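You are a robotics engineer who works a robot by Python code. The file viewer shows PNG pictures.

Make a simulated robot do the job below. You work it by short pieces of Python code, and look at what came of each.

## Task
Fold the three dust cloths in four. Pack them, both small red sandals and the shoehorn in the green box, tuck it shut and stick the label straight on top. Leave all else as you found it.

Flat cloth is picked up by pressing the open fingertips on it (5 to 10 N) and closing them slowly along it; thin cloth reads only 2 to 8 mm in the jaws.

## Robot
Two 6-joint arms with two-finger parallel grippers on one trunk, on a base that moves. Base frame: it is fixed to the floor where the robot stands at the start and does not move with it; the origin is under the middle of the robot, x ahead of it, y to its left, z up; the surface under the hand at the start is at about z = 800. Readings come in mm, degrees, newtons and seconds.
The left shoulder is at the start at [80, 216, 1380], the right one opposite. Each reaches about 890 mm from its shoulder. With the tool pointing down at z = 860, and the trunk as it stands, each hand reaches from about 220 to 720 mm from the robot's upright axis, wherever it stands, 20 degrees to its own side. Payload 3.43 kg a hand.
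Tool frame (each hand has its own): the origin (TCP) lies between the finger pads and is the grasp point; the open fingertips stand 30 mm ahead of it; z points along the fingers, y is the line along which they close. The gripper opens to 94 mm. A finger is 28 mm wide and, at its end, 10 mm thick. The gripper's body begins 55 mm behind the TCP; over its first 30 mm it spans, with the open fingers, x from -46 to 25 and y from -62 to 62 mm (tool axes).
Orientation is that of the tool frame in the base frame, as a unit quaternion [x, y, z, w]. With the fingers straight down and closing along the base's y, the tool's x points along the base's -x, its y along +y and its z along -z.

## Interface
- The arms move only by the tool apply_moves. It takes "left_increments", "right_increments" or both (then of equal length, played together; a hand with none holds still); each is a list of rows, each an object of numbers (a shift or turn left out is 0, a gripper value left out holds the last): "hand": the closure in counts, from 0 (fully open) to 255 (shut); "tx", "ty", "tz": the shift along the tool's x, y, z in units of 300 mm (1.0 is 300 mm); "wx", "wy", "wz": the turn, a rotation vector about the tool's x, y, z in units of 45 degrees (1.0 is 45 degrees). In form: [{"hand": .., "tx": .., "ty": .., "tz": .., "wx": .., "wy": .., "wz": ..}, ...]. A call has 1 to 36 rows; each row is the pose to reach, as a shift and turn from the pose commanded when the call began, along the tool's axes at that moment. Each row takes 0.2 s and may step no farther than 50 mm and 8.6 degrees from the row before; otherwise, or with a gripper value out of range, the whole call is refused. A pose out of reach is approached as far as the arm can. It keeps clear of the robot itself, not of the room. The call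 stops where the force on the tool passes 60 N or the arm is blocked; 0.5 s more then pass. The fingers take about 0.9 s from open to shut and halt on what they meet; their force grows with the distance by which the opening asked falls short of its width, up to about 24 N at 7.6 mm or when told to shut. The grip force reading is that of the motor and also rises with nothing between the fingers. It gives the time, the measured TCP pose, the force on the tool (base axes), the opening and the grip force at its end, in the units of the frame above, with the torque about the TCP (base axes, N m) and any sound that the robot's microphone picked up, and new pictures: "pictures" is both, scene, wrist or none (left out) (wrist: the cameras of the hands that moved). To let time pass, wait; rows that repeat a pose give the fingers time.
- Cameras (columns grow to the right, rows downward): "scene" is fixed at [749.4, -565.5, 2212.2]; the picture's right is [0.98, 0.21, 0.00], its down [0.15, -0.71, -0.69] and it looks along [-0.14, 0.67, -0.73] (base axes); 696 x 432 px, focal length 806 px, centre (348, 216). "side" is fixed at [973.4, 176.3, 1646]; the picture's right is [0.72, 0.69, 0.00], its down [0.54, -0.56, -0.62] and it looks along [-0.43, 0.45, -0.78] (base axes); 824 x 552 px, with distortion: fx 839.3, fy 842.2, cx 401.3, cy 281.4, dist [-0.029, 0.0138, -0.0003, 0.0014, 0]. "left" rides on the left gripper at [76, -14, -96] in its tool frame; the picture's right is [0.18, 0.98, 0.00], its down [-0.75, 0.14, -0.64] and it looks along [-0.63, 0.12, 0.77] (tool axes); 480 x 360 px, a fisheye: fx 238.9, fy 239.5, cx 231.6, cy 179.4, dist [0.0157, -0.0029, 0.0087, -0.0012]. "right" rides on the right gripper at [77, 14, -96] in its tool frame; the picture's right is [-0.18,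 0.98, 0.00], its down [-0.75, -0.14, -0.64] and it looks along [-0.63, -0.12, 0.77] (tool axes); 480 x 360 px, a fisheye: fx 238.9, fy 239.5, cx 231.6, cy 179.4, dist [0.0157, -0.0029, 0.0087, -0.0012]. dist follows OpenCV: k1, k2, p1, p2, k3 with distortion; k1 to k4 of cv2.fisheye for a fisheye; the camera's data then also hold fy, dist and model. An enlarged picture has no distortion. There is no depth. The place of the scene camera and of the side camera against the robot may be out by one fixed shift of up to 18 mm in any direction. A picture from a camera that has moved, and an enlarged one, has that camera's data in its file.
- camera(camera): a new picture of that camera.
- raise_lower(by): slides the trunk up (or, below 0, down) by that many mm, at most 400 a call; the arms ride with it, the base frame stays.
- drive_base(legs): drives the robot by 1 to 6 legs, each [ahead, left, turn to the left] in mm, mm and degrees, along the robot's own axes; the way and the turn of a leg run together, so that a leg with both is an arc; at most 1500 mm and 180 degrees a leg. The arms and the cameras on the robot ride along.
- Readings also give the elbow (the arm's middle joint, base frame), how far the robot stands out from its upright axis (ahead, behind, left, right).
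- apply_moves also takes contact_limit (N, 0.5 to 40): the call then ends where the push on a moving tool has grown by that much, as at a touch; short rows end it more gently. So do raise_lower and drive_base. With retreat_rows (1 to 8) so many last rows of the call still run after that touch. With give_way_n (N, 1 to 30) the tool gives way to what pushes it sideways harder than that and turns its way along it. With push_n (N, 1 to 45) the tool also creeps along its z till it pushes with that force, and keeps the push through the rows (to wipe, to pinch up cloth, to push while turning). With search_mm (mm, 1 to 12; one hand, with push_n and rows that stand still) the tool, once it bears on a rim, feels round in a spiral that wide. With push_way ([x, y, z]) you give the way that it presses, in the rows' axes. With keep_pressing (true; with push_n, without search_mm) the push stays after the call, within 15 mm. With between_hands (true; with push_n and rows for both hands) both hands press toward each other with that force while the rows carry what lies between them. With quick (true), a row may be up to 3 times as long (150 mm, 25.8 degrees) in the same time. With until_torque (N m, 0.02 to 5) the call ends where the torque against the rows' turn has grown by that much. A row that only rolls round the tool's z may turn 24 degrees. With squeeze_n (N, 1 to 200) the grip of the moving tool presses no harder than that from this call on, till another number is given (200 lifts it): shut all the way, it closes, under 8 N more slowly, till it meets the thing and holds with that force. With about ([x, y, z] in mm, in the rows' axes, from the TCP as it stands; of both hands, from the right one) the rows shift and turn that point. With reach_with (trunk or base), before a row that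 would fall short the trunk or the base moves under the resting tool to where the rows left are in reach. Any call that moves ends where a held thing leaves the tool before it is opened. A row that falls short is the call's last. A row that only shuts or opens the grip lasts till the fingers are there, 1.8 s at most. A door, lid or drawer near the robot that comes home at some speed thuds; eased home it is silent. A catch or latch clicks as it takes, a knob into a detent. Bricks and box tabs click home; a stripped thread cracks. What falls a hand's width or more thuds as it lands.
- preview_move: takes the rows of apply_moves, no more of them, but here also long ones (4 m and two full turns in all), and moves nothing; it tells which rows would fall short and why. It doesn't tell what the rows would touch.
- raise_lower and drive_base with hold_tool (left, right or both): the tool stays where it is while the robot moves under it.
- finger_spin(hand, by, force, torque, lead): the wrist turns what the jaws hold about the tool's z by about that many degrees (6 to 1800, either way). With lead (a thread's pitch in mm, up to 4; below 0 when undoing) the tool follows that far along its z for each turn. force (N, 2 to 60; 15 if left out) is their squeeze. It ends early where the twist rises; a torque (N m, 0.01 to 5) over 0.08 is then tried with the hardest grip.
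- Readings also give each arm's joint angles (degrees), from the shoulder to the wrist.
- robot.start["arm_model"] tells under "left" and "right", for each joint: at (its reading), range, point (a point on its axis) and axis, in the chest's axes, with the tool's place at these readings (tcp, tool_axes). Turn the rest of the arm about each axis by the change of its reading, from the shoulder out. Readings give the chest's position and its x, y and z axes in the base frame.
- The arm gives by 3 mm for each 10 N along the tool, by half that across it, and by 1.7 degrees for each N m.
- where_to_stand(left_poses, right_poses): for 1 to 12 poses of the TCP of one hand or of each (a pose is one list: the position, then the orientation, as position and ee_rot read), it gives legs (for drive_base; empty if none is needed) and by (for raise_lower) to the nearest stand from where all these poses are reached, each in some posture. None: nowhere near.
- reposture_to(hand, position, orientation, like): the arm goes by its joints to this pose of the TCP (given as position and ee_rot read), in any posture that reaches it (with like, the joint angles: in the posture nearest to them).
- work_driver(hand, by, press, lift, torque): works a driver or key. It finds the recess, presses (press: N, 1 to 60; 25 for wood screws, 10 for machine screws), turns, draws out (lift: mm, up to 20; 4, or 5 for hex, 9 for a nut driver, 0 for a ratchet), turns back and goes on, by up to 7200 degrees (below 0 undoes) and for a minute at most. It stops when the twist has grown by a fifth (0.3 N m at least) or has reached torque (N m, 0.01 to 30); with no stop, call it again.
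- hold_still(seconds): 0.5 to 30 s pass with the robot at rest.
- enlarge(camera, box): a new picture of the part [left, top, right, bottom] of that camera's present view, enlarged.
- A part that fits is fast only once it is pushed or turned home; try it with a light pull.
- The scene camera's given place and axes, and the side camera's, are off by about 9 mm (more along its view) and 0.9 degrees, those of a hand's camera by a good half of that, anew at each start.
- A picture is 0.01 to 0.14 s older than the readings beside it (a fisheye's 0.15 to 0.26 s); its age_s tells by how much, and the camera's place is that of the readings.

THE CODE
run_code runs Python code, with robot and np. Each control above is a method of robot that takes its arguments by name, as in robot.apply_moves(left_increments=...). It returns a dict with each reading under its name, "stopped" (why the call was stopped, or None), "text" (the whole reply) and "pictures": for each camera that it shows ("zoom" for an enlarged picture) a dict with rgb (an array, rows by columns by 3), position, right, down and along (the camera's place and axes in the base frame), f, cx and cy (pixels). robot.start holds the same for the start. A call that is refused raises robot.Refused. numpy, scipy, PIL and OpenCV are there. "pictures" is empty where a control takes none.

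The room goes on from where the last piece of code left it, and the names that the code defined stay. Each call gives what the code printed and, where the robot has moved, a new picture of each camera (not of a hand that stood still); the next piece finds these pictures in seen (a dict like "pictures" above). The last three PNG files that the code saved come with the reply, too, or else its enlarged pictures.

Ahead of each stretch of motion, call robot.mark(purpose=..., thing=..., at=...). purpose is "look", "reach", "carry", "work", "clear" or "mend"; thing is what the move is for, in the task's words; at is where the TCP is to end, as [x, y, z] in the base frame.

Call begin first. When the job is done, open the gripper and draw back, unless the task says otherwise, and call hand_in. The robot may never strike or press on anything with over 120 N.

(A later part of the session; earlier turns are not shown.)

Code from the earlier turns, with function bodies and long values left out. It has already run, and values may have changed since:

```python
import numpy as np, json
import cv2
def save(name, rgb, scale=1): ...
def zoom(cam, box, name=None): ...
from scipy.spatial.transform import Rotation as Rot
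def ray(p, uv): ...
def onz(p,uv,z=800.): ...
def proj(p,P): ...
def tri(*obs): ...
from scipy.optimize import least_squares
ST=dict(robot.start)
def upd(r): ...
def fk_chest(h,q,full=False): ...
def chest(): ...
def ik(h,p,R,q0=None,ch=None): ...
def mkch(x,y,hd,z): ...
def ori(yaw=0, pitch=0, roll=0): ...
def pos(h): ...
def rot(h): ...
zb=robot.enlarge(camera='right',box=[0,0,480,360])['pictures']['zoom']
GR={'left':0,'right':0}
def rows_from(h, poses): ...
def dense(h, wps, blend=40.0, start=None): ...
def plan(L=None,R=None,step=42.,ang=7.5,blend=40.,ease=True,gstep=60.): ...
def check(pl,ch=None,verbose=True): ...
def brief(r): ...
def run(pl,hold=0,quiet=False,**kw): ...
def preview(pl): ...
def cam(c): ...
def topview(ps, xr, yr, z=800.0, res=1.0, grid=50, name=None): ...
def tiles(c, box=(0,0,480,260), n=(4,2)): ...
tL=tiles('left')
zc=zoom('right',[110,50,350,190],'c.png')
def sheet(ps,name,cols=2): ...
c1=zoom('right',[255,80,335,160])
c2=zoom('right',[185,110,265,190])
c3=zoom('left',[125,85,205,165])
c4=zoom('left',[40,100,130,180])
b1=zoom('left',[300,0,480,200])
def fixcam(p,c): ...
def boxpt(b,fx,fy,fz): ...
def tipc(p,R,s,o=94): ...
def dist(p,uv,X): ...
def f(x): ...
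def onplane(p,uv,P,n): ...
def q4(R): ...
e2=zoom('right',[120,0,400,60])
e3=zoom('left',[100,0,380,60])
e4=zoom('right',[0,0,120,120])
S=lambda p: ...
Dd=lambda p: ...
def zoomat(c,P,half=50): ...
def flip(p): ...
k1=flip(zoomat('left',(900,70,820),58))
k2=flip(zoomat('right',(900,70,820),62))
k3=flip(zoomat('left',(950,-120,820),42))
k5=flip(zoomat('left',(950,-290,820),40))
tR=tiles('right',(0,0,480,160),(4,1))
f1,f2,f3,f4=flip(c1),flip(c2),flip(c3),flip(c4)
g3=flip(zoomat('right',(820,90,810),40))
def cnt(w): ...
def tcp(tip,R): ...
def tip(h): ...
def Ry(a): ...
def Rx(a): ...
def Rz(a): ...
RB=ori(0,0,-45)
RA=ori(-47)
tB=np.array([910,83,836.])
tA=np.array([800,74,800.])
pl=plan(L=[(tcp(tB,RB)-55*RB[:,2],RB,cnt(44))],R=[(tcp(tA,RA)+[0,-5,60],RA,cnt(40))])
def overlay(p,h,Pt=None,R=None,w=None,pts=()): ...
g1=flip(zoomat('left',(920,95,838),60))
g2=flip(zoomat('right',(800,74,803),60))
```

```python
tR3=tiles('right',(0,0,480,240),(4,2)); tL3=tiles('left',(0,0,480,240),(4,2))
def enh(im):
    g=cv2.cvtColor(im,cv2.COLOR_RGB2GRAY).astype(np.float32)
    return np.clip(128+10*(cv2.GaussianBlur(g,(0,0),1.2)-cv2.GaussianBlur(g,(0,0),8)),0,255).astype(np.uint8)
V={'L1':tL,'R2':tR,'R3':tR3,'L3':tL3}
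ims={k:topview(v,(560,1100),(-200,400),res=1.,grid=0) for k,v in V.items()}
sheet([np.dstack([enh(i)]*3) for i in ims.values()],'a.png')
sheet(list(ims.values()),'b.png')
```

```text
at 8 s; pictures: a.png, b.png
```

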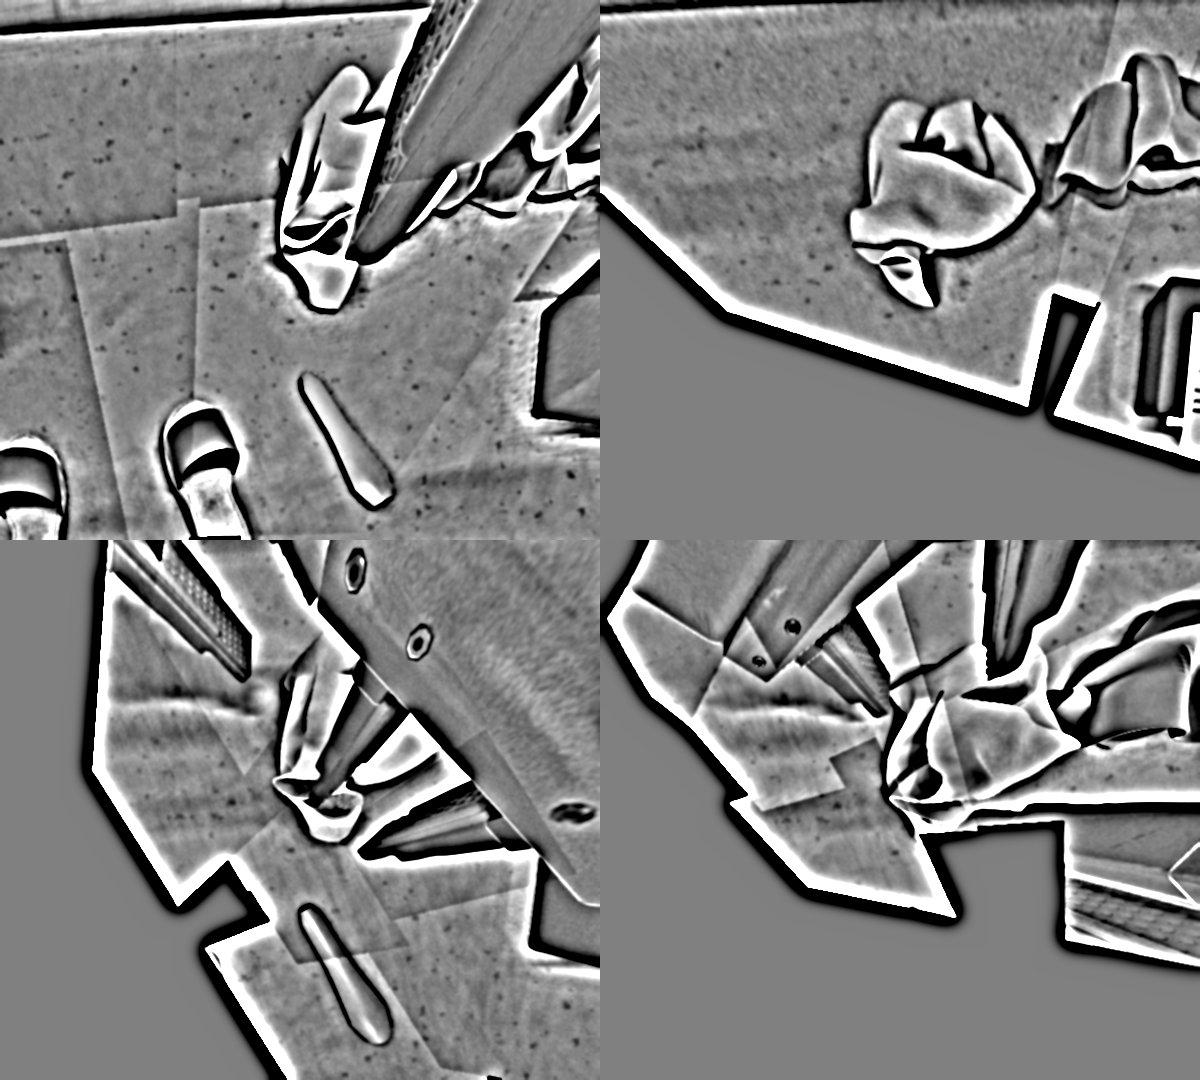

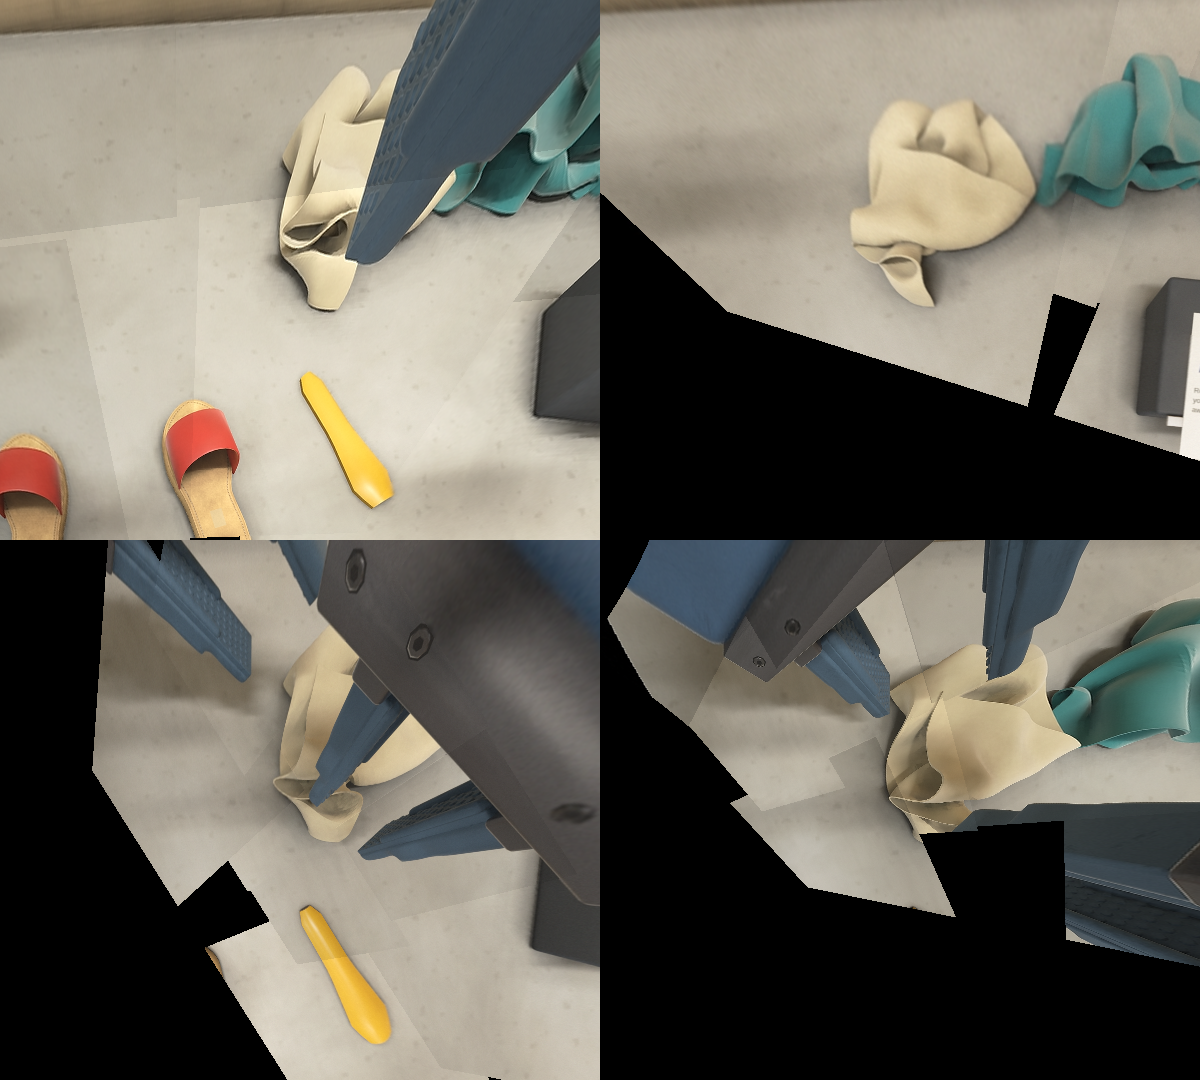

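```python
NOM={'left':(np.array([76,-14,-96.]),),'right':(np.array([77,14,-96.]),)}
HC={'left':np.zeros(6),'right':np.zeros(6)}   # corrections in the camera's own axes
def fx(p,h,c=None):
    c=HC[h] if c is None else c
    if p.get('fixed'): return p
    M=np.stack([p['right'],p['down'],p['along']],1); q=dict(p)
    q['position']=np.array(p['position'])+M@c[:3]; M2=M@Rot.from_rotvec(np.radians(c[3:])).as_matrix()
    q['right'],q['down'],q['along']=M2[:,0],M2[:,1],M2[:,2]; q['fixed']=True; return q
XR,YR=(450,1100),(-480,450)
def speck(tl):
    acc=None
    for p in tl:
        if p.get('model')=='fisheye': continue
        im=topview(p,XR,YR,grid=0); hsv=cv2.cvtColor(im,cv2.COLOR_RGB2HSV)
        m=((hsv[...,1]<48)&(hsv[...,2]>105)).astype(np.uint8); m=cv2.erode(m,np.ones((19,19),np.uint8))>0
        g=np.log(cv2.cvtColor(im,cv2.COLOR_RGB2GRAY).astype(np.float32)+1); e=np.clip(cv2.GaussianBlur(g,(0,0),1.3)-cv2.GaussianBlur(g,(0,0),4),-.04,.04)
        if acc is None: acc=np.zeros_like(e); wt=np.zeros_like(e)
        acc+=e*m; wt+=m
    return (acc/np.maximum(wt,1)).astype(np.float32), wt>0
VIEWS=[]
def addview(h,tl,stand):
    e,m=speck(tl); VIEWS.append(dict(h=h,p={k:v for k,v in tl[0].items() if k!='rgb'},e=e,m=m,stand=stand))
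def matches(a,b,S_=14,hw=32):
    out=[]; both=(a['m']&b['m']).astype(np.float32)
    for r in range(hw+S_,a['e'].shape[0]-hw-S_,36):
        for c in range(hw+S_,a['e'].shape[1]-hw-S_,36):
            if both[r-hw:r+hw,c-hw:c+hw].mean()<.7: continue
            R_=cv2.matchTemplate(b['e'][r-hw-S_:r+hw+S_,c-hw-S_:c+hw+S_],a['e'][r-hw:r+hw,c-hw:c+hw],cv2.TM_CCOEFF_NORMED)
            _,mx,_,(j,i)=cv2.minMaxLoc(R_)
            if mx<.45 or min(i,j)==0 or max(i,j)==2*S_: continue
            di=.5*(R_[i-1,j]-R_[i+1,j])/(R_[i-1,j]-2*mx+R_[i+1,j]); dj=.5*(R_[i,j-1]-R_[i,j+1])/(R_[i,j-1]-2*mx+R_[i,j+1])
            out.append(((XR[1]-r,YR[1]-c,800.),(XR[1]-(r+i+di-S_),YR[1]-(c+j+dj-S_),800.)))
    return np.array(out)
addview('left',tL,0); addview('right',[e2,zc,e4,c1,c2],0); addview('right',tR,1); addview('left',[flip(k) for k in (k1,k3,k5)],1); addview('right',tR3,1); addview('left',tL3,1); addview('right',[zb],0); addview('left',[e3,b1],0)
MT={}
def allmatches():
    for i in range(len(VIEWS)):
        for j in range(i+1,len(VIEWS)):
            if (i,j) not in MT:
                MT[i,j]=matches(VIEWS[i],VIEWS[j]); m=MT[i,j]
                if len(m)>2: print(i,j,len(m),np.median(m[:,1]-m[:,0],0)[:2],np.std(m[:,1]-m[:,0],0)[:2])
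allmatches()
```

```text
0 1 92 [ 1.8 -1.9] [3.4 4. ]
0 2 26 [ 7.5 -1.5] [2.7 7. ]
0 3 6 [11.5 -3.8] [1.8 0.8]
0 4 32 [9.2 2.9] [1.4 2.5]
0 5 6 [ 9.3 -5.5] [0.2 1. ]
0 6 3 [-6.3  1.9] [0.2 0.1]
0 7 104 [-0.5 -0.2] [0.5 0.3]
1 2 35 [2.1 0.5] [1.7 1.7]
1 3 8 [0.6 2. ] [2.8 2.9]
1 4 27 [7.6 3.8] [1.3 4.2]
1 5 4 [ 2.9 -7.1] [0.3 0.9]
1 6 3 [-5.8  3.7] [0.2 0.3]
1 7 57 [-6.1 -2.9] [3.3 3.8]
2 3 21 [-3.1  3.4] [2.6 3.8]
2 4 7 [ 5.6 -3.4] [0.2 0.4]
2 5 4 [ 1.9 -8.8] [3.2 1.9]
2 7 23 [-8.7 -3.6] [2.4 4.5]
3 5 4 [-3.4  0.2] [1.8 3.1]
3 7 4 [-10.5   3.2] [1.7 0.5]
4 5 7 [-3.7 -6. ] [0.6 0.7]
4 7 4 [-10.9  -1.6] [2.4 0.4]
5 7 6 [-10.    5.2] [0.3 0.2]
at 8 s; pictures: none, as the robot has not moved
```

```python
def calib(nst=2,tz=(800,3),verbose=True):
    def planept(v,P,x):
        p=v['p']; M=np.stack([p['right'],p['down'],p['along']],1); d=(P-p['position'])@M
        c=x[:6] if v['h']=='left' else x[6:12]
        o=p['position']+M@c[:3]; D=d@(M@Rot.from_rotvec(np.radians(c[3:])).as_matrix()).T
        Q=o+D*((x[12]-o[2])/D[:,2])[:,None]
        if v['stand']>0:
            b=x[13+3*(v['stand']-1):16+3*(v['stand']-1)]; Q=(Q-[250,50,0])@Rz(b[2]).T+[250+b[0],50+b[1],0]
        return Q[:,:2]
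    def f(x):
        r=[]
        for (i,j),m in MT.items():
            if len(m)<3: continue
            r.append(((planept(VIEWS[i],m[:,0],x)-planept(VIEWS[j],m[:,1],x))/.7).ravel())
        pr=np.r_[x[0:3]/4,x[3:6]/.4,x[6:9]/4,x[9:12]/.4,(x[12]-tz[0])/tz[1],x[13:]/np.tile([2,2,.2],nst-1)]
        return np.concatenate(r+[pr])
    x0=np.zeros(13+3*(nst-1)); x0[12]=800
    s=least_squares(f,x0,loss='soft_l1'); 
    if verbose:
        np.set_printoptions(precision=2); print(s.x[:6],s.x[6:12],s.x[12:]); print('median res',np.median(np.abs(s.fun))*.7, 'sd',np.sqrt(np.diag(np.linalg.inv(s.jac.T@s.jac)))); np.set_printoptions(precision=1)
    return s.x
x=calib(); HC['left']=x[:6]; HC['right']=x[6:12]
def finger_lines(p,h):
    im=np.ascontiguousarray(p['rgb']).astype(np.uint8).copy(); w=ST[h+'_opening']; R=rot(h)
    for s in(-1,1):
        c=[pos(h)+R@np.array([a,s*(w/2+b),30]) for a,b in[(-14,0),(14,0),(14,10),(-14,10)]]
        cv2.polylines(im,[np.round(proj(p,c)).astype(np.int32)],True,(255,255,0),1,cv2.LINE_AA)
    return im
G1=fx(g1,'left'); G2=fx(g2,'right')
sheet([finger_lines(g1,'left'),finger_lines(g2,'right'),finger_lines(G1,'left'),finger_lines(G2,'right')],'a.png')
print('B',tri((G1,(259,211)),(fx(k1,'left'),(141,166)),(fx(k2,'right'),(230,231))))
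print('A',onz(G2,(273,175),801),onz(G2,(178,264),801),onz(G2,(270,135),801))
```

```text
[ 0.73  1.39 -3.75 -0.61 -0.4  -0.21] [-4.39  1.24 -0.31 -0.48 -0.32 -0.45] [797.83   3.14  -1.46   0.06]
median res 0.31816191677197025 sd [0.46 0.21 0.43 0.02 0.05 0.03 0.47 0.31 0.26 0.02 0.05 0.04 0.25 0.27 0.24 0.02]
B (array([912.3,  98.9, 847. ]), array([2.1, 3.4, 1.4]))
A [801.2  66.9 801. ] [808.   95.7 801. ] [807.2  58.6 801. ]
at 8 s; pictures: a.png
```

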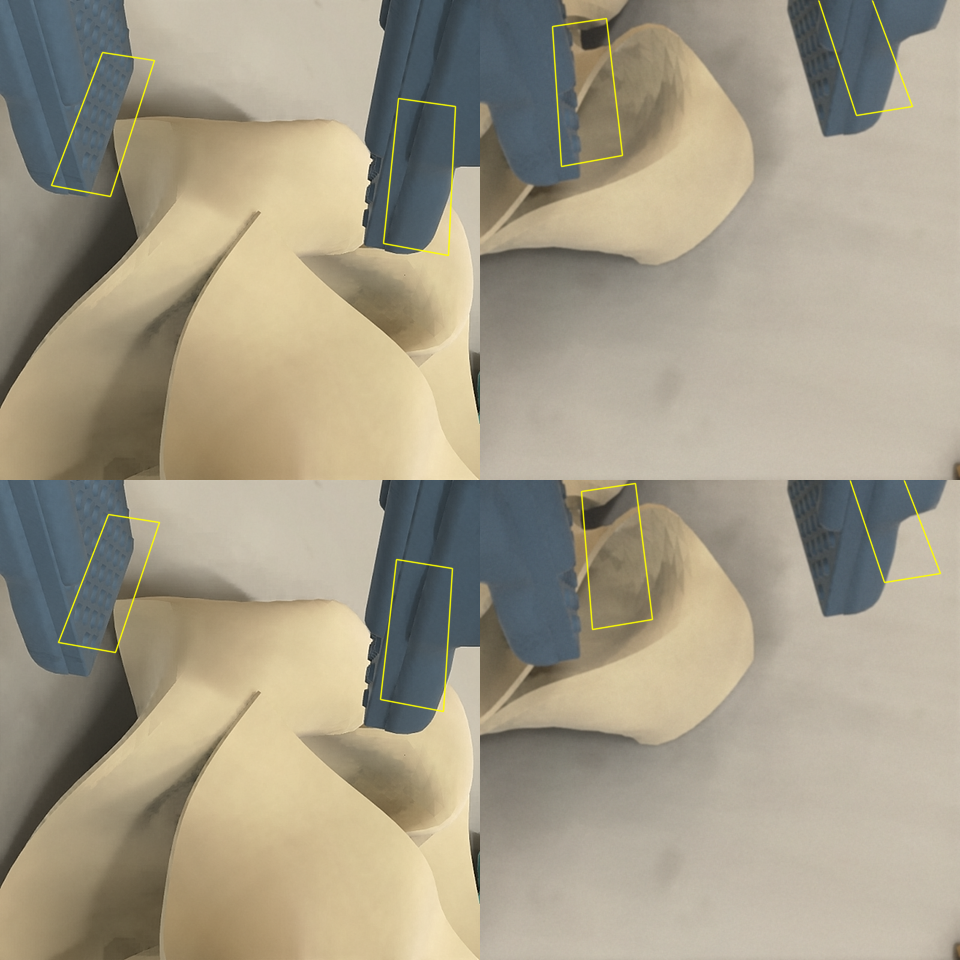

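```python
def fxf(p,h): return flip(fx(flip(p),h))
def look(h,P,half=50,fl=True):
    p=fx(zoomat(h,P,half),h); return flip(p) if fl else p
def ftiles(h,box=(0,0,480,240),n=(4,2)): return [fx(p,h) for p in tiles(h,box,n)]
G1=fxf(g1,'left'); G2=fxf(g2,'right'); K1=fxf(k1,'left'); K2=fxf(k2,'right')
sheet([finger_lines(G1,'left'),finger_lines(G2,'right')],'a.png')
print('B',tri((G1,(259,211)),(K1,(141,166)),(K2,(230,231))))
print('A',onz(G2,(273,175),799),onz(G2,(178,264),799),onz(G2,(270,135),799))
F1=fxf(f1,'right'); F3=fxf(f3,'left')
print('A old (+3,-1.5 shift)',tri((F1,(183,398)),(F3,(267,384))), tri((F1,(110,399)),(F3,(180,362))))
```

```text
B (array([926.5,  90.4, 839.9]), array([0.3, 0.3, 0.2]))
A [795.7  54.8 799. ] [802.7  84.5 799. ] [801.8  46.1 799. ]
A old (+3,-1.5 shift) (array([796.6,  56.5, 801.9]), array([0.5, 0.5])) (array([809.5,  85.6, 797.1]), array([2., 2.]))
at 8 s; pictures: a.png
```

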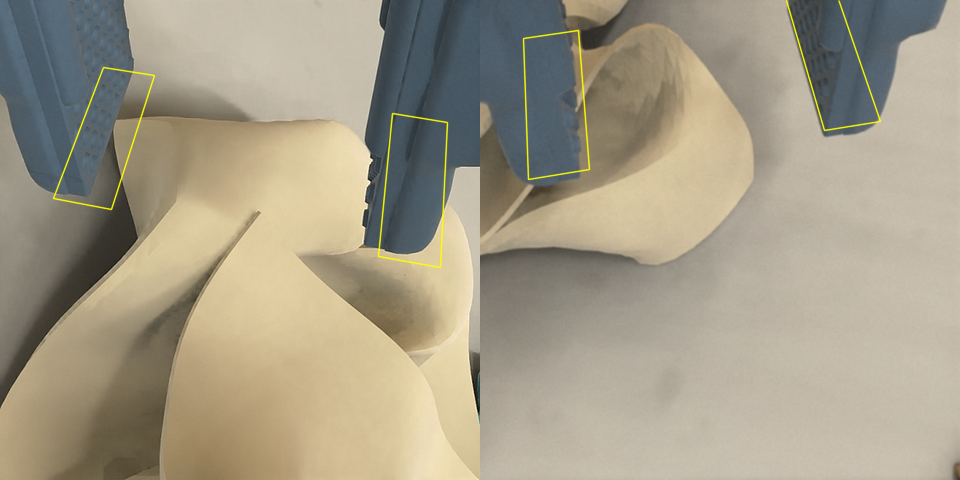

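```python
TZ=798.
tA=np.array([804,64,TZ+4])
robot.mark(purpose='reach',thing='cream dust cloth corner',at=[804,64,TZ+30])
r=run(plan(R=[(tcp(tA,RA),RA,cnt(40))],step=25))
def pinch(h,n=6,rows=7,w1=0,pre=3):
    g0=GR[h]; rs=[{'hand':int(round(g0))}]*pre+[{'hand':int(round(g0+(cnt(w1)-g0)*(i+1)/rows))} for i in range(rows)]+[{'hand':int(round(cnt(w1)))}]
    r=upd(robot.apply_moves(**{h+'_increments':rs},push_n=n)); GR[h]=cnt(w1); brief(r); return r
r=pinch('right'); print(r['text'])
```

```text
t=9.8 stopped=None
  left [910.8, 143.6, 895.9] F [0.5, 2.9, 1.0] open 44.4 grip 0.0
  right [803.8, 63.9, 834.0] F [1.5, 0.1, 6.1] open 39.9 grip 0.1
t=21.0 stopped=None
  left [911.1, 143.7, 895.9] F [0.6, 2.1, 1.1] open 44.4 grip 0.1
  right [804.8, 64.4, 834.5] F [0.2, -0.7, 6.2] open 8.1 grip 7.9
clock: 21.0
left_position: [911.1, 143.7, 895.9]
left_ee_rot: [0.0, 0.924, -0.383, 0.001]
left_force: [0.6, 2.1, 1.1]
left_mean force: [0.57, 2.37, 1.06]
left_wrist_torque: [-0.06, 0.07, -0.3]
left_opening: 44.4
left_grip_force: 0.1
left_joint angles: [11.6, 35.8, 0.0, 48.7, 44.9, -88.5, -6.4]
left_elbow: [599.0, 270.0, 1108.0]
right_position: [804.8, 64.4, 834.5]
right_ee_rot: [0.396, 0.918, 0.001, 0.0]
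right_force: [0.2, -0.7, 6.2]
right_mean force: [0.06, -0.59, 6.04]
right_wrist_torque: [-0.03, -0.14, -0.34]
right_opening: 8.1
right_grip_force: 7.9
right_joint angles: [-33.0, 37.5, 0.0, 45.4, 0.0, -82.9, 71.6]
right_elbow: [523.0, -66.0, 1115.0]
right joints allow a turn about the tool's z of: [100.0, -240.0]
trunk travel left (down, up): [-711.0, 129.0]
robot x, y, heading: [246.0, 52.9, -7.9]
stands out: [680.0, 410.0, 390.0, 360.0]
chest position: [247.0, 53.2, 1379.8]
chest axes: [[0.9899, -0.1421, 0.0005], [0.1421, 0.9899, 0.0001], [-0.0005, 0.0, 1.0]]
at 21 s; pictures: scene, right, side
```

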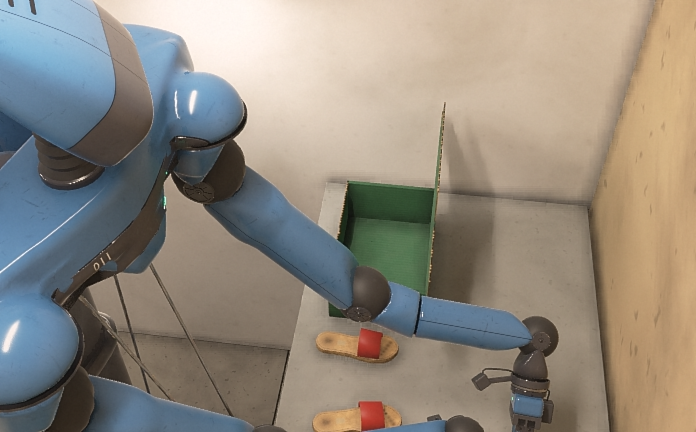

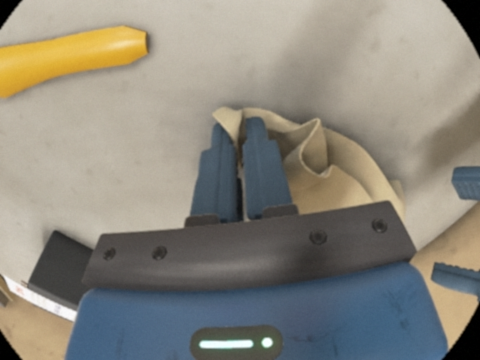

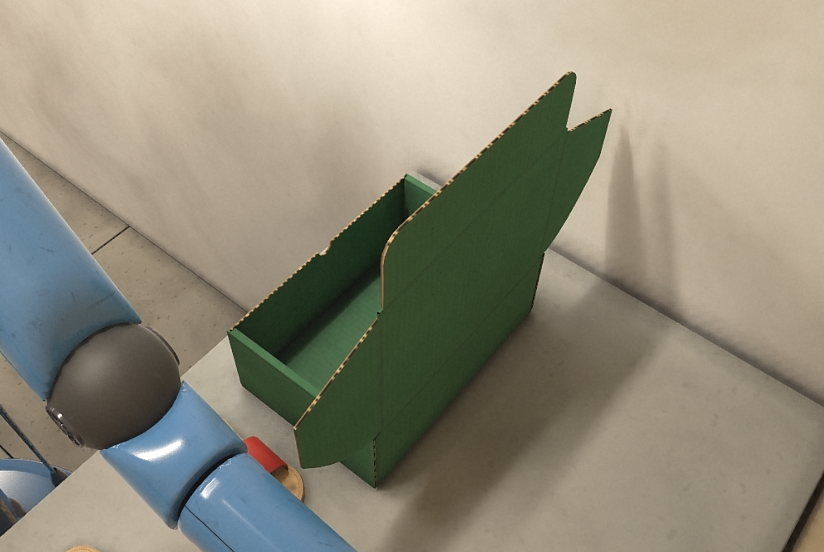

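```python
g2=look('right',tip('right'),55); g1=look('left',(926,90,840),70)
sheet([overlay(g1,'left',pts=[(926.5,90.4,840)]),g2],'a.png')
```

```text
at 21 s; pictures: a.png
```

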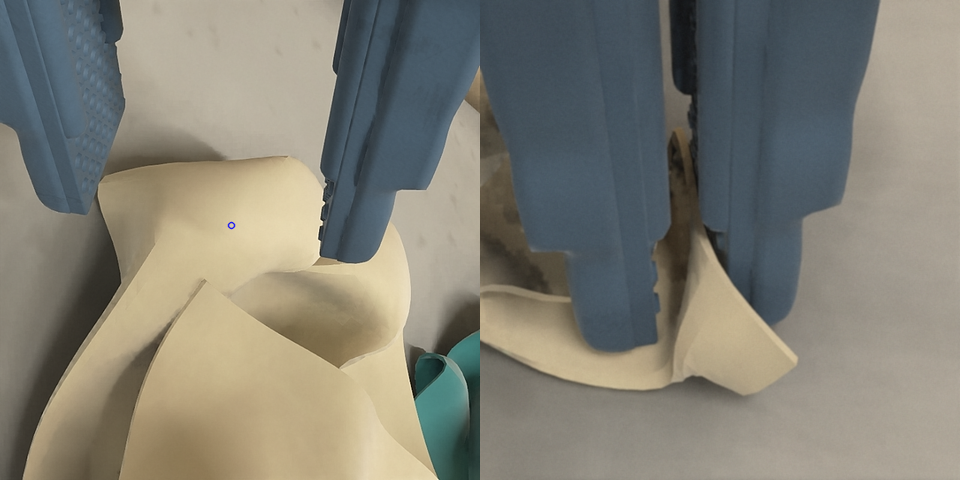

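```python
robot.mark(purpose='work',thing='cream dust cloth',at=[790,35,870])
r=run(plan(R=[((790,35,870),ori(-30))],step=25))
g2=look('right',tip('right')+[20,20,-20],90); g1=look('left',(915,90,840),75)
sheet([overlay(g1,'left',pts=[(926.5,90.4,840)]),g2],'a.png')
```

```text
t=22.3 stopped=None
  left [911.2, 142.9, 895.0] F [0.6, 1.0, 0.7] open 44.4 grip 0.1
  right [788.8, 34.0, 867.8] F [0.0, 1.1, 0.6] open 2.4 grip 24.3
at 22 s; pictures: scene, right, side, a.png
```

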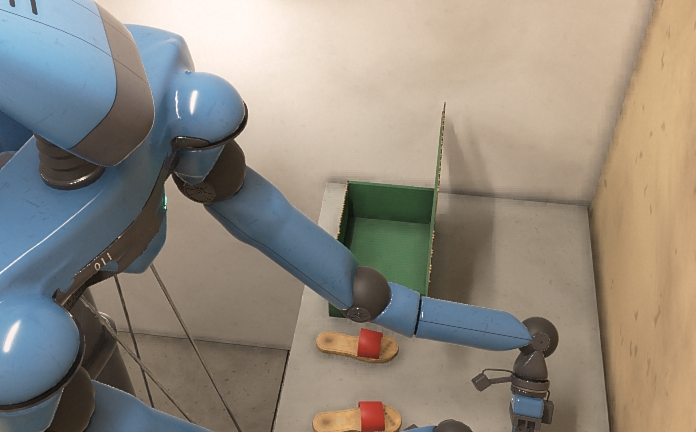

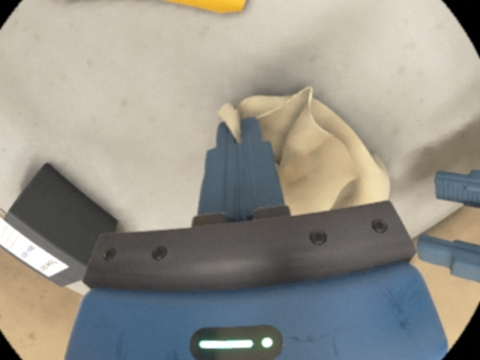

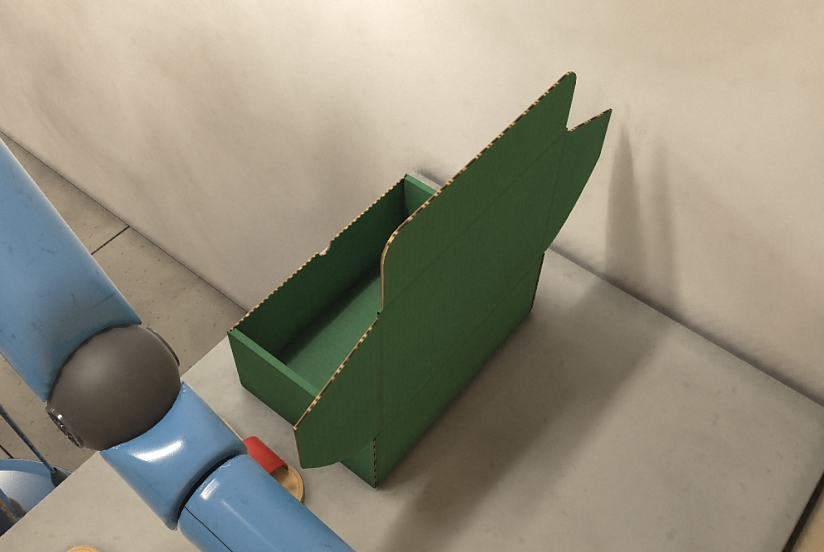

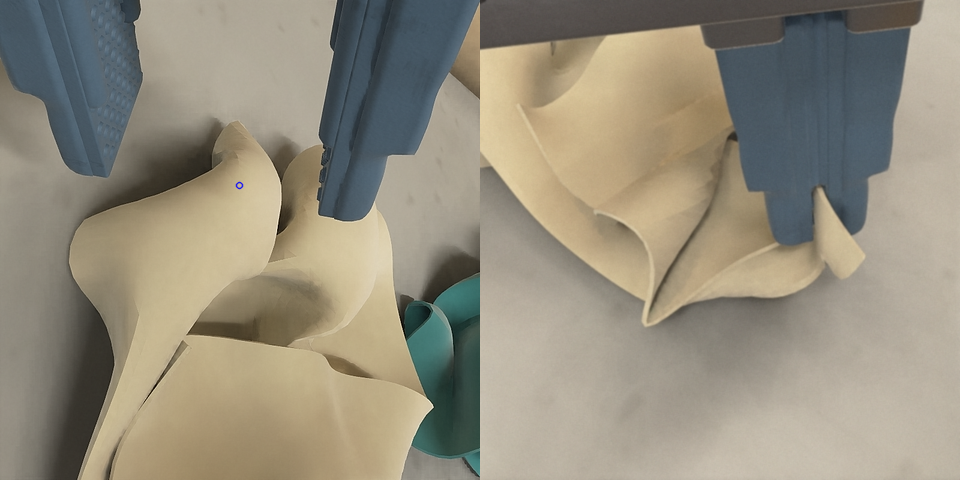

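```python
B,e=tri((g1,(183,341)),(g2,(37,104))); print(B,e)
h1=look('left',B+[-15,0,0],50); h2=look('right',B+[-15,0,0],45)
sheet([overlay(h1,'left',pts=[B]),overlay(h2,'right',pts=[B])],'a.png')
```

```text
[884.3  87.8 828.1] [0.9 0.9]
at 22 s; pictures: a.png
```

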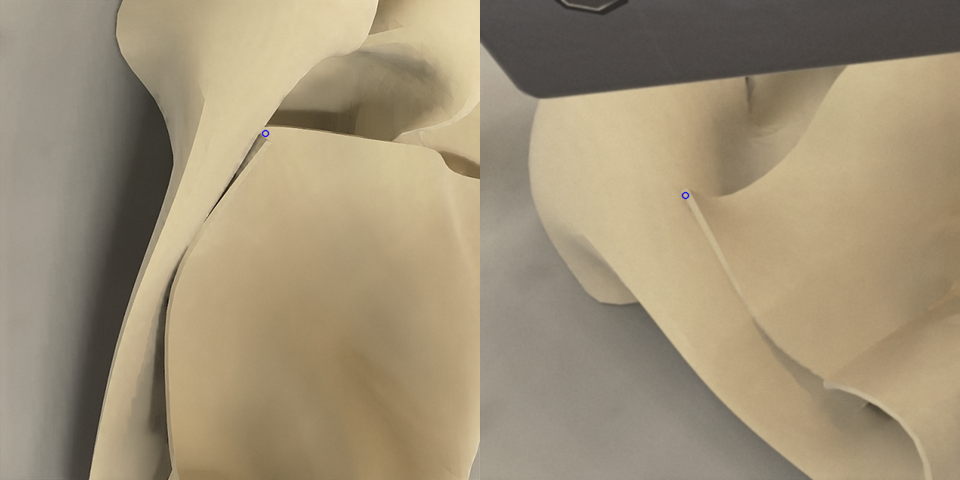

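```python
RH=Ry(35)@ori(90)
pl=plan(R=[((810,15,1000),Ry(15)@ori(25)),((865,10,1150),RH)],L=[((870,190,950),ori(-20,25,-25),cnt(60)),((760,135,965),ori(-40,52),cnt(70))],blend=80,step=36)
if check(pl):
    robot.mark(purpose='work',thing='cream dust cloth',at=[865,10,1150])
    r=run(pl,hold=3)
    g1=look('left',(880,10,950),130); g2=look('right',(880,10,950),90); sheet([g1,g2],'a.png')
```

```text
left 18 rows; worst ik err 0.0 
   qmin [  4.8 -10.8   0.   52.3  30.6 -95.3 -37.3] qmax [ 12.5  34.3   0.  120.9  44.  -67.5  -6.8] 
   qend [  4.8 -10.8   0.  120.9  30.6 -67.5 -37.3]
right 18 rows; worst ik err 0.0 
   qmin [ -31.3   27.9    0.    66.2  -13.8 -106.2  -74.9] qmax [-30.1  36.2   0.  101.2  -0.8 -95.6  49.3] 
   qend [ -30.1   36.2    0.   101.2  -12.8 -104.   -74.9]
t=26.6 stopped=None
  left [760.6, 135.5, 965.5] F [0.6, 1.3, -0.2] open 68.4 grip 0.1
  right [864.4, 10.6, 1149.9] F [-0.6, -1.6, 0.5] open 2.4 grip 23.6
at 27 s; pictures: scene, right, left, side, a.png
```

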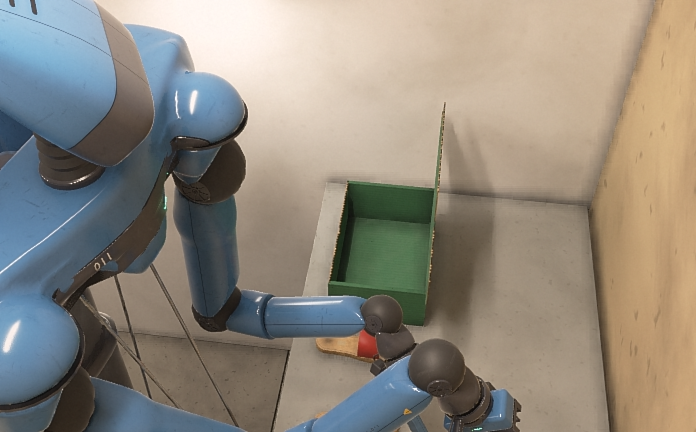

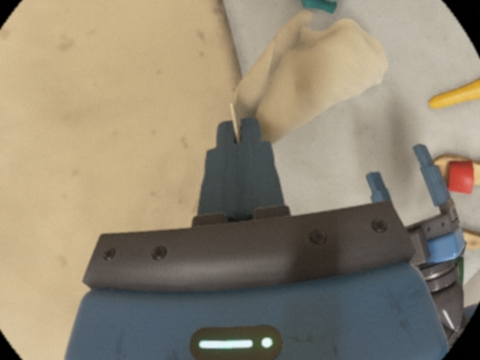

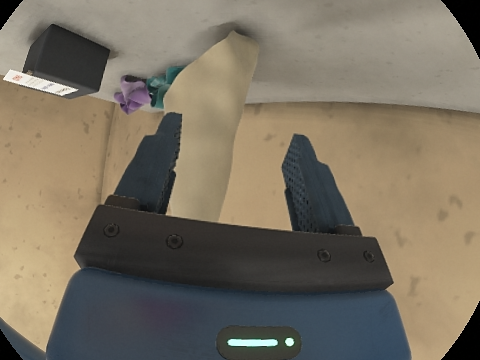

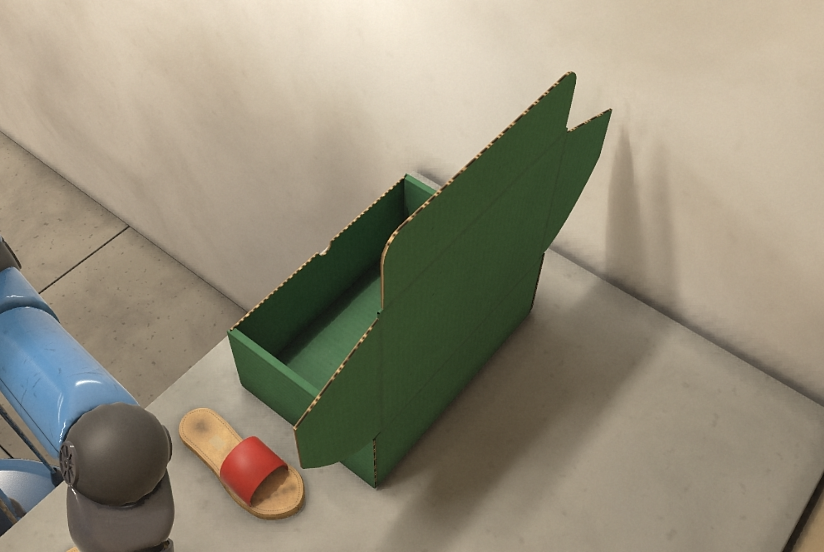

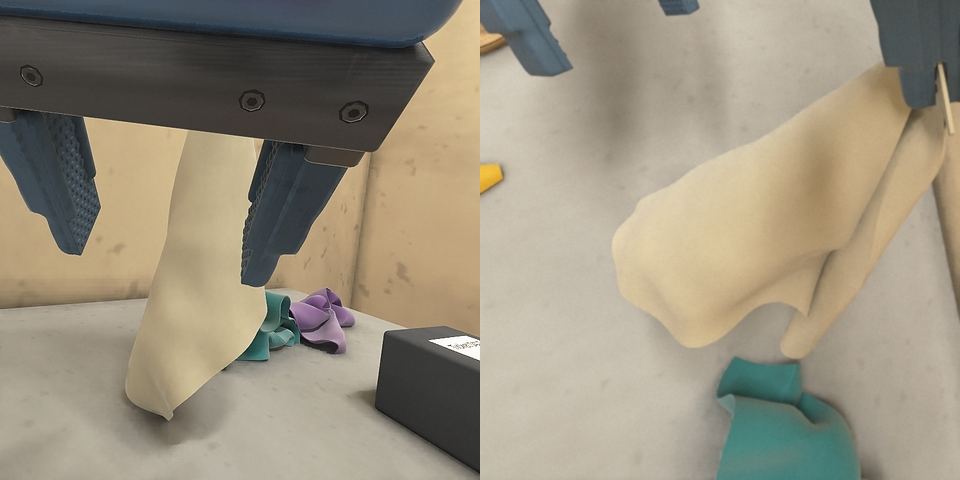

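```python
pl=plan(R=[((870,5,1160),Ry(35)@ori(0)),((870,0,1165),Ry(35)@ori(-90))],ang=8.2)
if check(pl):
    robot.mark(purpose='work',thing='cream dust cloth',at=[870,0,1165])
    r=run(pl,hold=3)
    g1=look('left',(880,0,920),110); g2=look('right',(880,0,950),80); sheet([g1,g2],'a.png')
```

```text
right 23 rows; worst ik err 0.0 
   qmin [ -30.2   36.2    0.   100.9  -12.8 -105.7  -70.6] qmax [ -28.8   37.9    0.   101.3  -12.1 -104.   103.8] 
   qend [ -28.8   37.9    0.   101.3  -12.1 -105.7  103.8]
t=32.3 stopped=None
  left [760.5, 135.5, 965.5] F [0.7, 1.3, -0.2] open 68.4 grip 0.0
  right [870.5, 0.5, 1165.1] F [0.2, 0.3, 1.1] open 2.1 grip 24.0
at 33 s; pictures: scene, right, side, a.png
```

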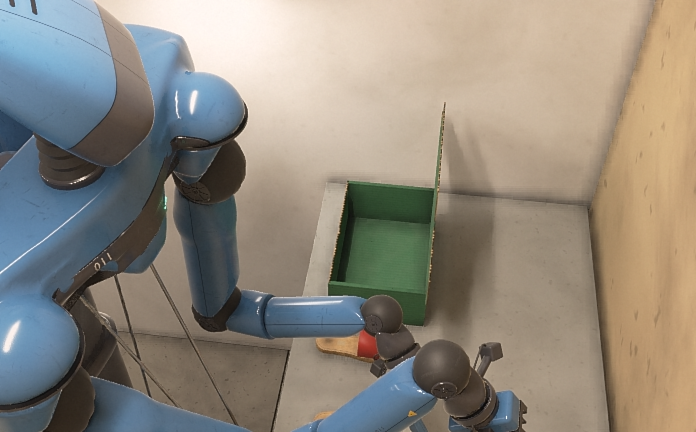

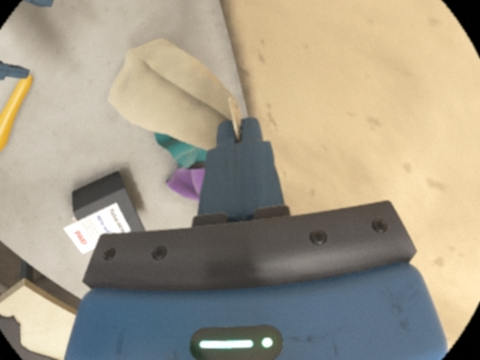

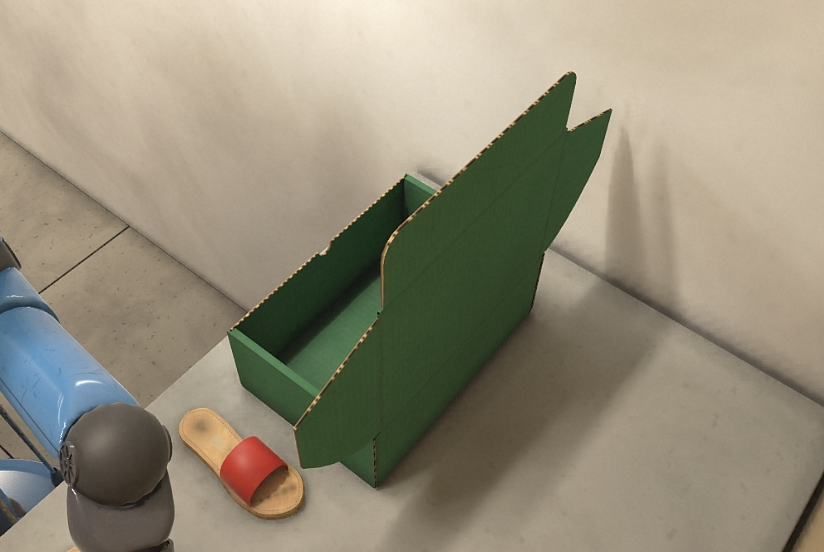

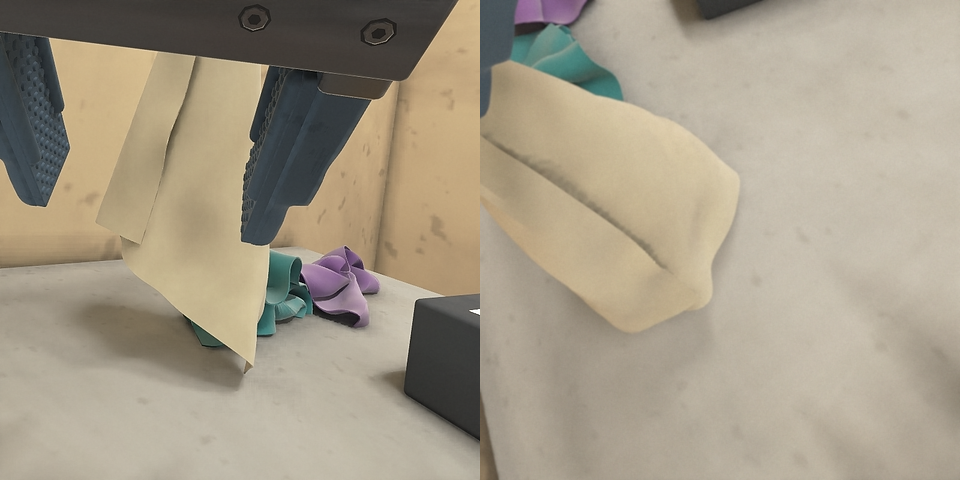

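```python
C,e=tri((g1,(140,245)),(g2,(212,295))); print(C,e)
print('fold',tri((g1,(96,224)),(g2,(150,333))))
h1=look('left',C,45); h2=look('right',C,32)
def epi(p,pa,uv,im=None,col=(255,0,0),rng=(60,500)):
    im=np.ascontiguousarray(p['rgb']).astype(np.uint8).copy() if im is None else im
    o,d=ray(pa,uv); pts=proj(p,o+np.linspace(*rng,60)[:,None]*d)
    cv2.polylines(im,[np.round(np.clip(pts,-3000,3000)).astype(np.int32)],False,col,1,cv2.LINE_AA); return im
def con(im,k=2.2):
    a=np.asarray(im['rgb'] if isinstance(im,dict) else im).astype(np.float32); m=cv2.GaussianBlur(a,(0,0),12)
    return np.clip(m+(a-m)*k,0,255).astype(np.uint8)
im=epi(h2,g1,(140,245),con(h2,3)); im=epi(h2,g1,(96,224),im,(0,0,255))
sheet([con(h1,3),im],'a.png')
```

```text
[889.7  50.5 891.7] [1.4 1.4]
fold (array([934.1,  62.1, 894.4]), array([0.2, 0.2]))
at 36 s; pictures: a.png
```

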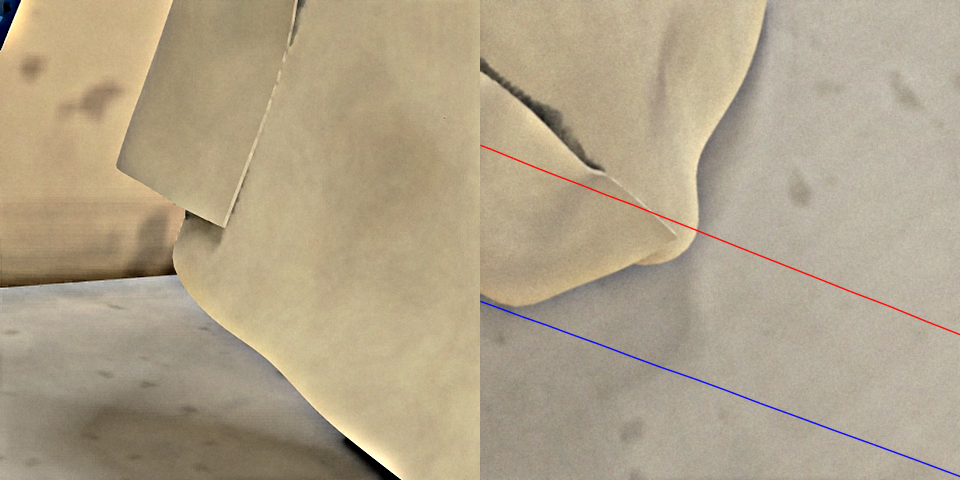

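```python
C,e=tri((h1,(226,227)),(h2,(197,236))); print(C,e)
print('fold',tri((h1,(117,166)),(h2,(25,304))),'lobe',tri((h1,(174,260)),(h2,(165,262))))
g1=look('left',(880,0,900),110); g2=look('right',(880,0,950),80)
h1=look('left',C,45); h2=look('right',C,32)
sheet([con(g1),con(g2),overlay(dict(h1,rgb=con(h1,3)),'left',pts=[C]),overlay(dict(h2,rgb=con(h2,3)),'right',pts=[C])],'a.png')
for yw in(0,15,30):
    R=ori(yw,65); p=tcp(C+[15,0,15],R); q,e=ik('left',p,R); print(yw,q,e,fk_chest('left',q,True)[2][[3,5]]@chest()[1].T+chest()[0])
print(ST['right_elbow'])
```

```text
[886.   55.1 894.2] [0.1 0.1]
fold (array([935.9,  60.1, 896.1]), array([0.4, 0.4])) lobe (array([899.5,  58.9, 881.9]), array([1.1, 1.1]))
0 [-23.    4.8   0.   89.5 -44.4 -42.1  50.3] 2.4449951310718823e-12 [[ 414.9  220.7 1021.8]
 [ 688.1   55.1 1008.6]]
15 [-28.9  10.8   0.   81.8 -57.9 -57.5  69.1] 3.8940166603368696e-08 [[ 440.9  192.4 1030.9]
 [ 695.4    0.  1008.6]]
30 [-32.3  19.4   0.   69.8 -63.9 -72.   82.3] 2.2807811461637168e-10 [[ 475.6  154.5 1050.3]
 [ 716.6  -51.4 1008.5]]
[532.0, -83.0, 1117.0]
at 36 s; pictures: a.png
```

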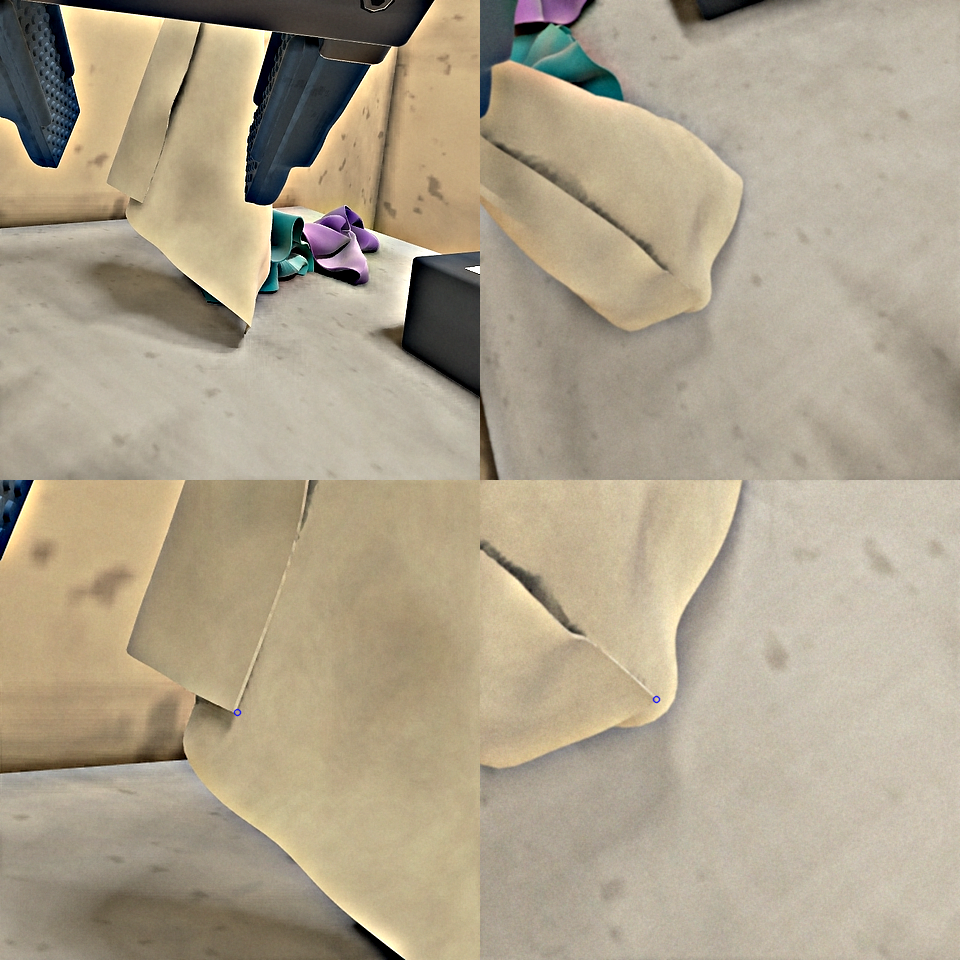

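```python
RG=ori(0,65)
pl=plan(L=[(tcp((860,105,914),RG),RG,cnt(60)),(tcp((877,92,912),RG),RG),(tcp((877,52,912),RG),RG)],step=22,blend=12)
if check(pl):
    robot.mark(purpose='reach',thing='cream dust cloth corner',at=[float(v) for v in tcp((877,52,912),RG)])
    r=run(pl,hold=3)
    h1=look('left',C,90); h2=look('right',C,45); sheet([con(h1),con(h2)],'a.png')
```

```text
left 10 rows; worst ik err 0.0 
   qmin [-25.4 -11.5   0.   93.5 -45.6 -63.8 -33.9] qmax [  3.1   1.8   0.  120.2  27.8 -40.   51.7] 
   qend [-25.4   1.8   0.   93.5 -45.6 -44.5  51.7]
t=38.2 stopped=None
  left [850.2, 52.0, 925.5] F [1.4, 1.4, 0.4] open 59.7 grip 0.0
  right [870.5, 0.6, 1165.0] F [0.3, 0.3, 1.2] open 2.1 grip 24.3
at 39 s; pictures: scene, left, side, a.png
```

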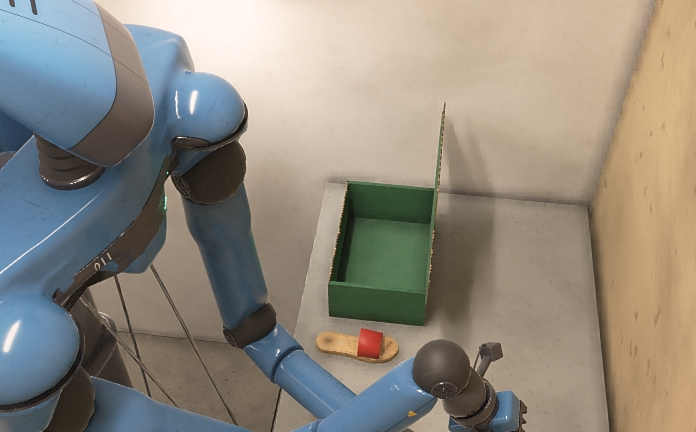

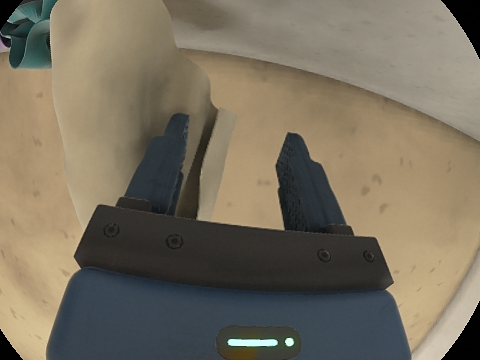

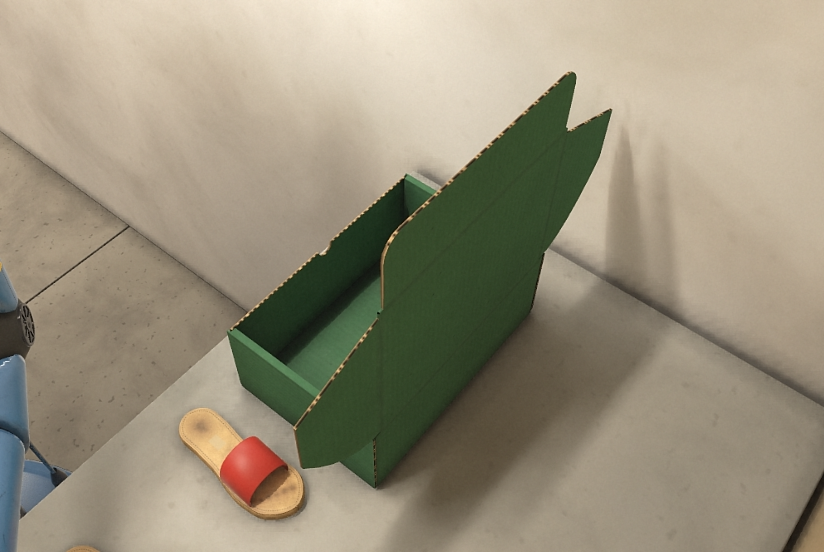

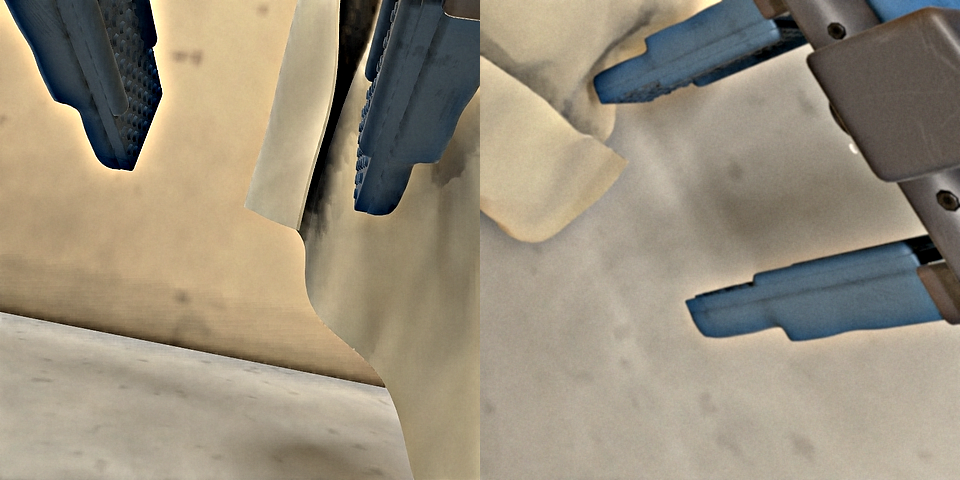

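```python
C,e=tri((h1,(297,230)),(h2,(147,162))); print(C,e, 'fold',tri((h1,(245,207)),(h2,(50,240))), 'tip',tip('left'))
h3=look('left',C+[0,-5,15],40); h4=look('right',C+[0,-5,15],25); sheet([overlay(h3,'left',pts=[C]),overlay(h4,'right',pts=[C])],'a.png')
```

```text
[889.6  39.3 891.9] [1.2 1.2] fold (array([937.2,  58.2, 895.8]), array([1.1, 1.1])) tip [877.4  52.  912.9]
at 39 s; pictures: a.png
```

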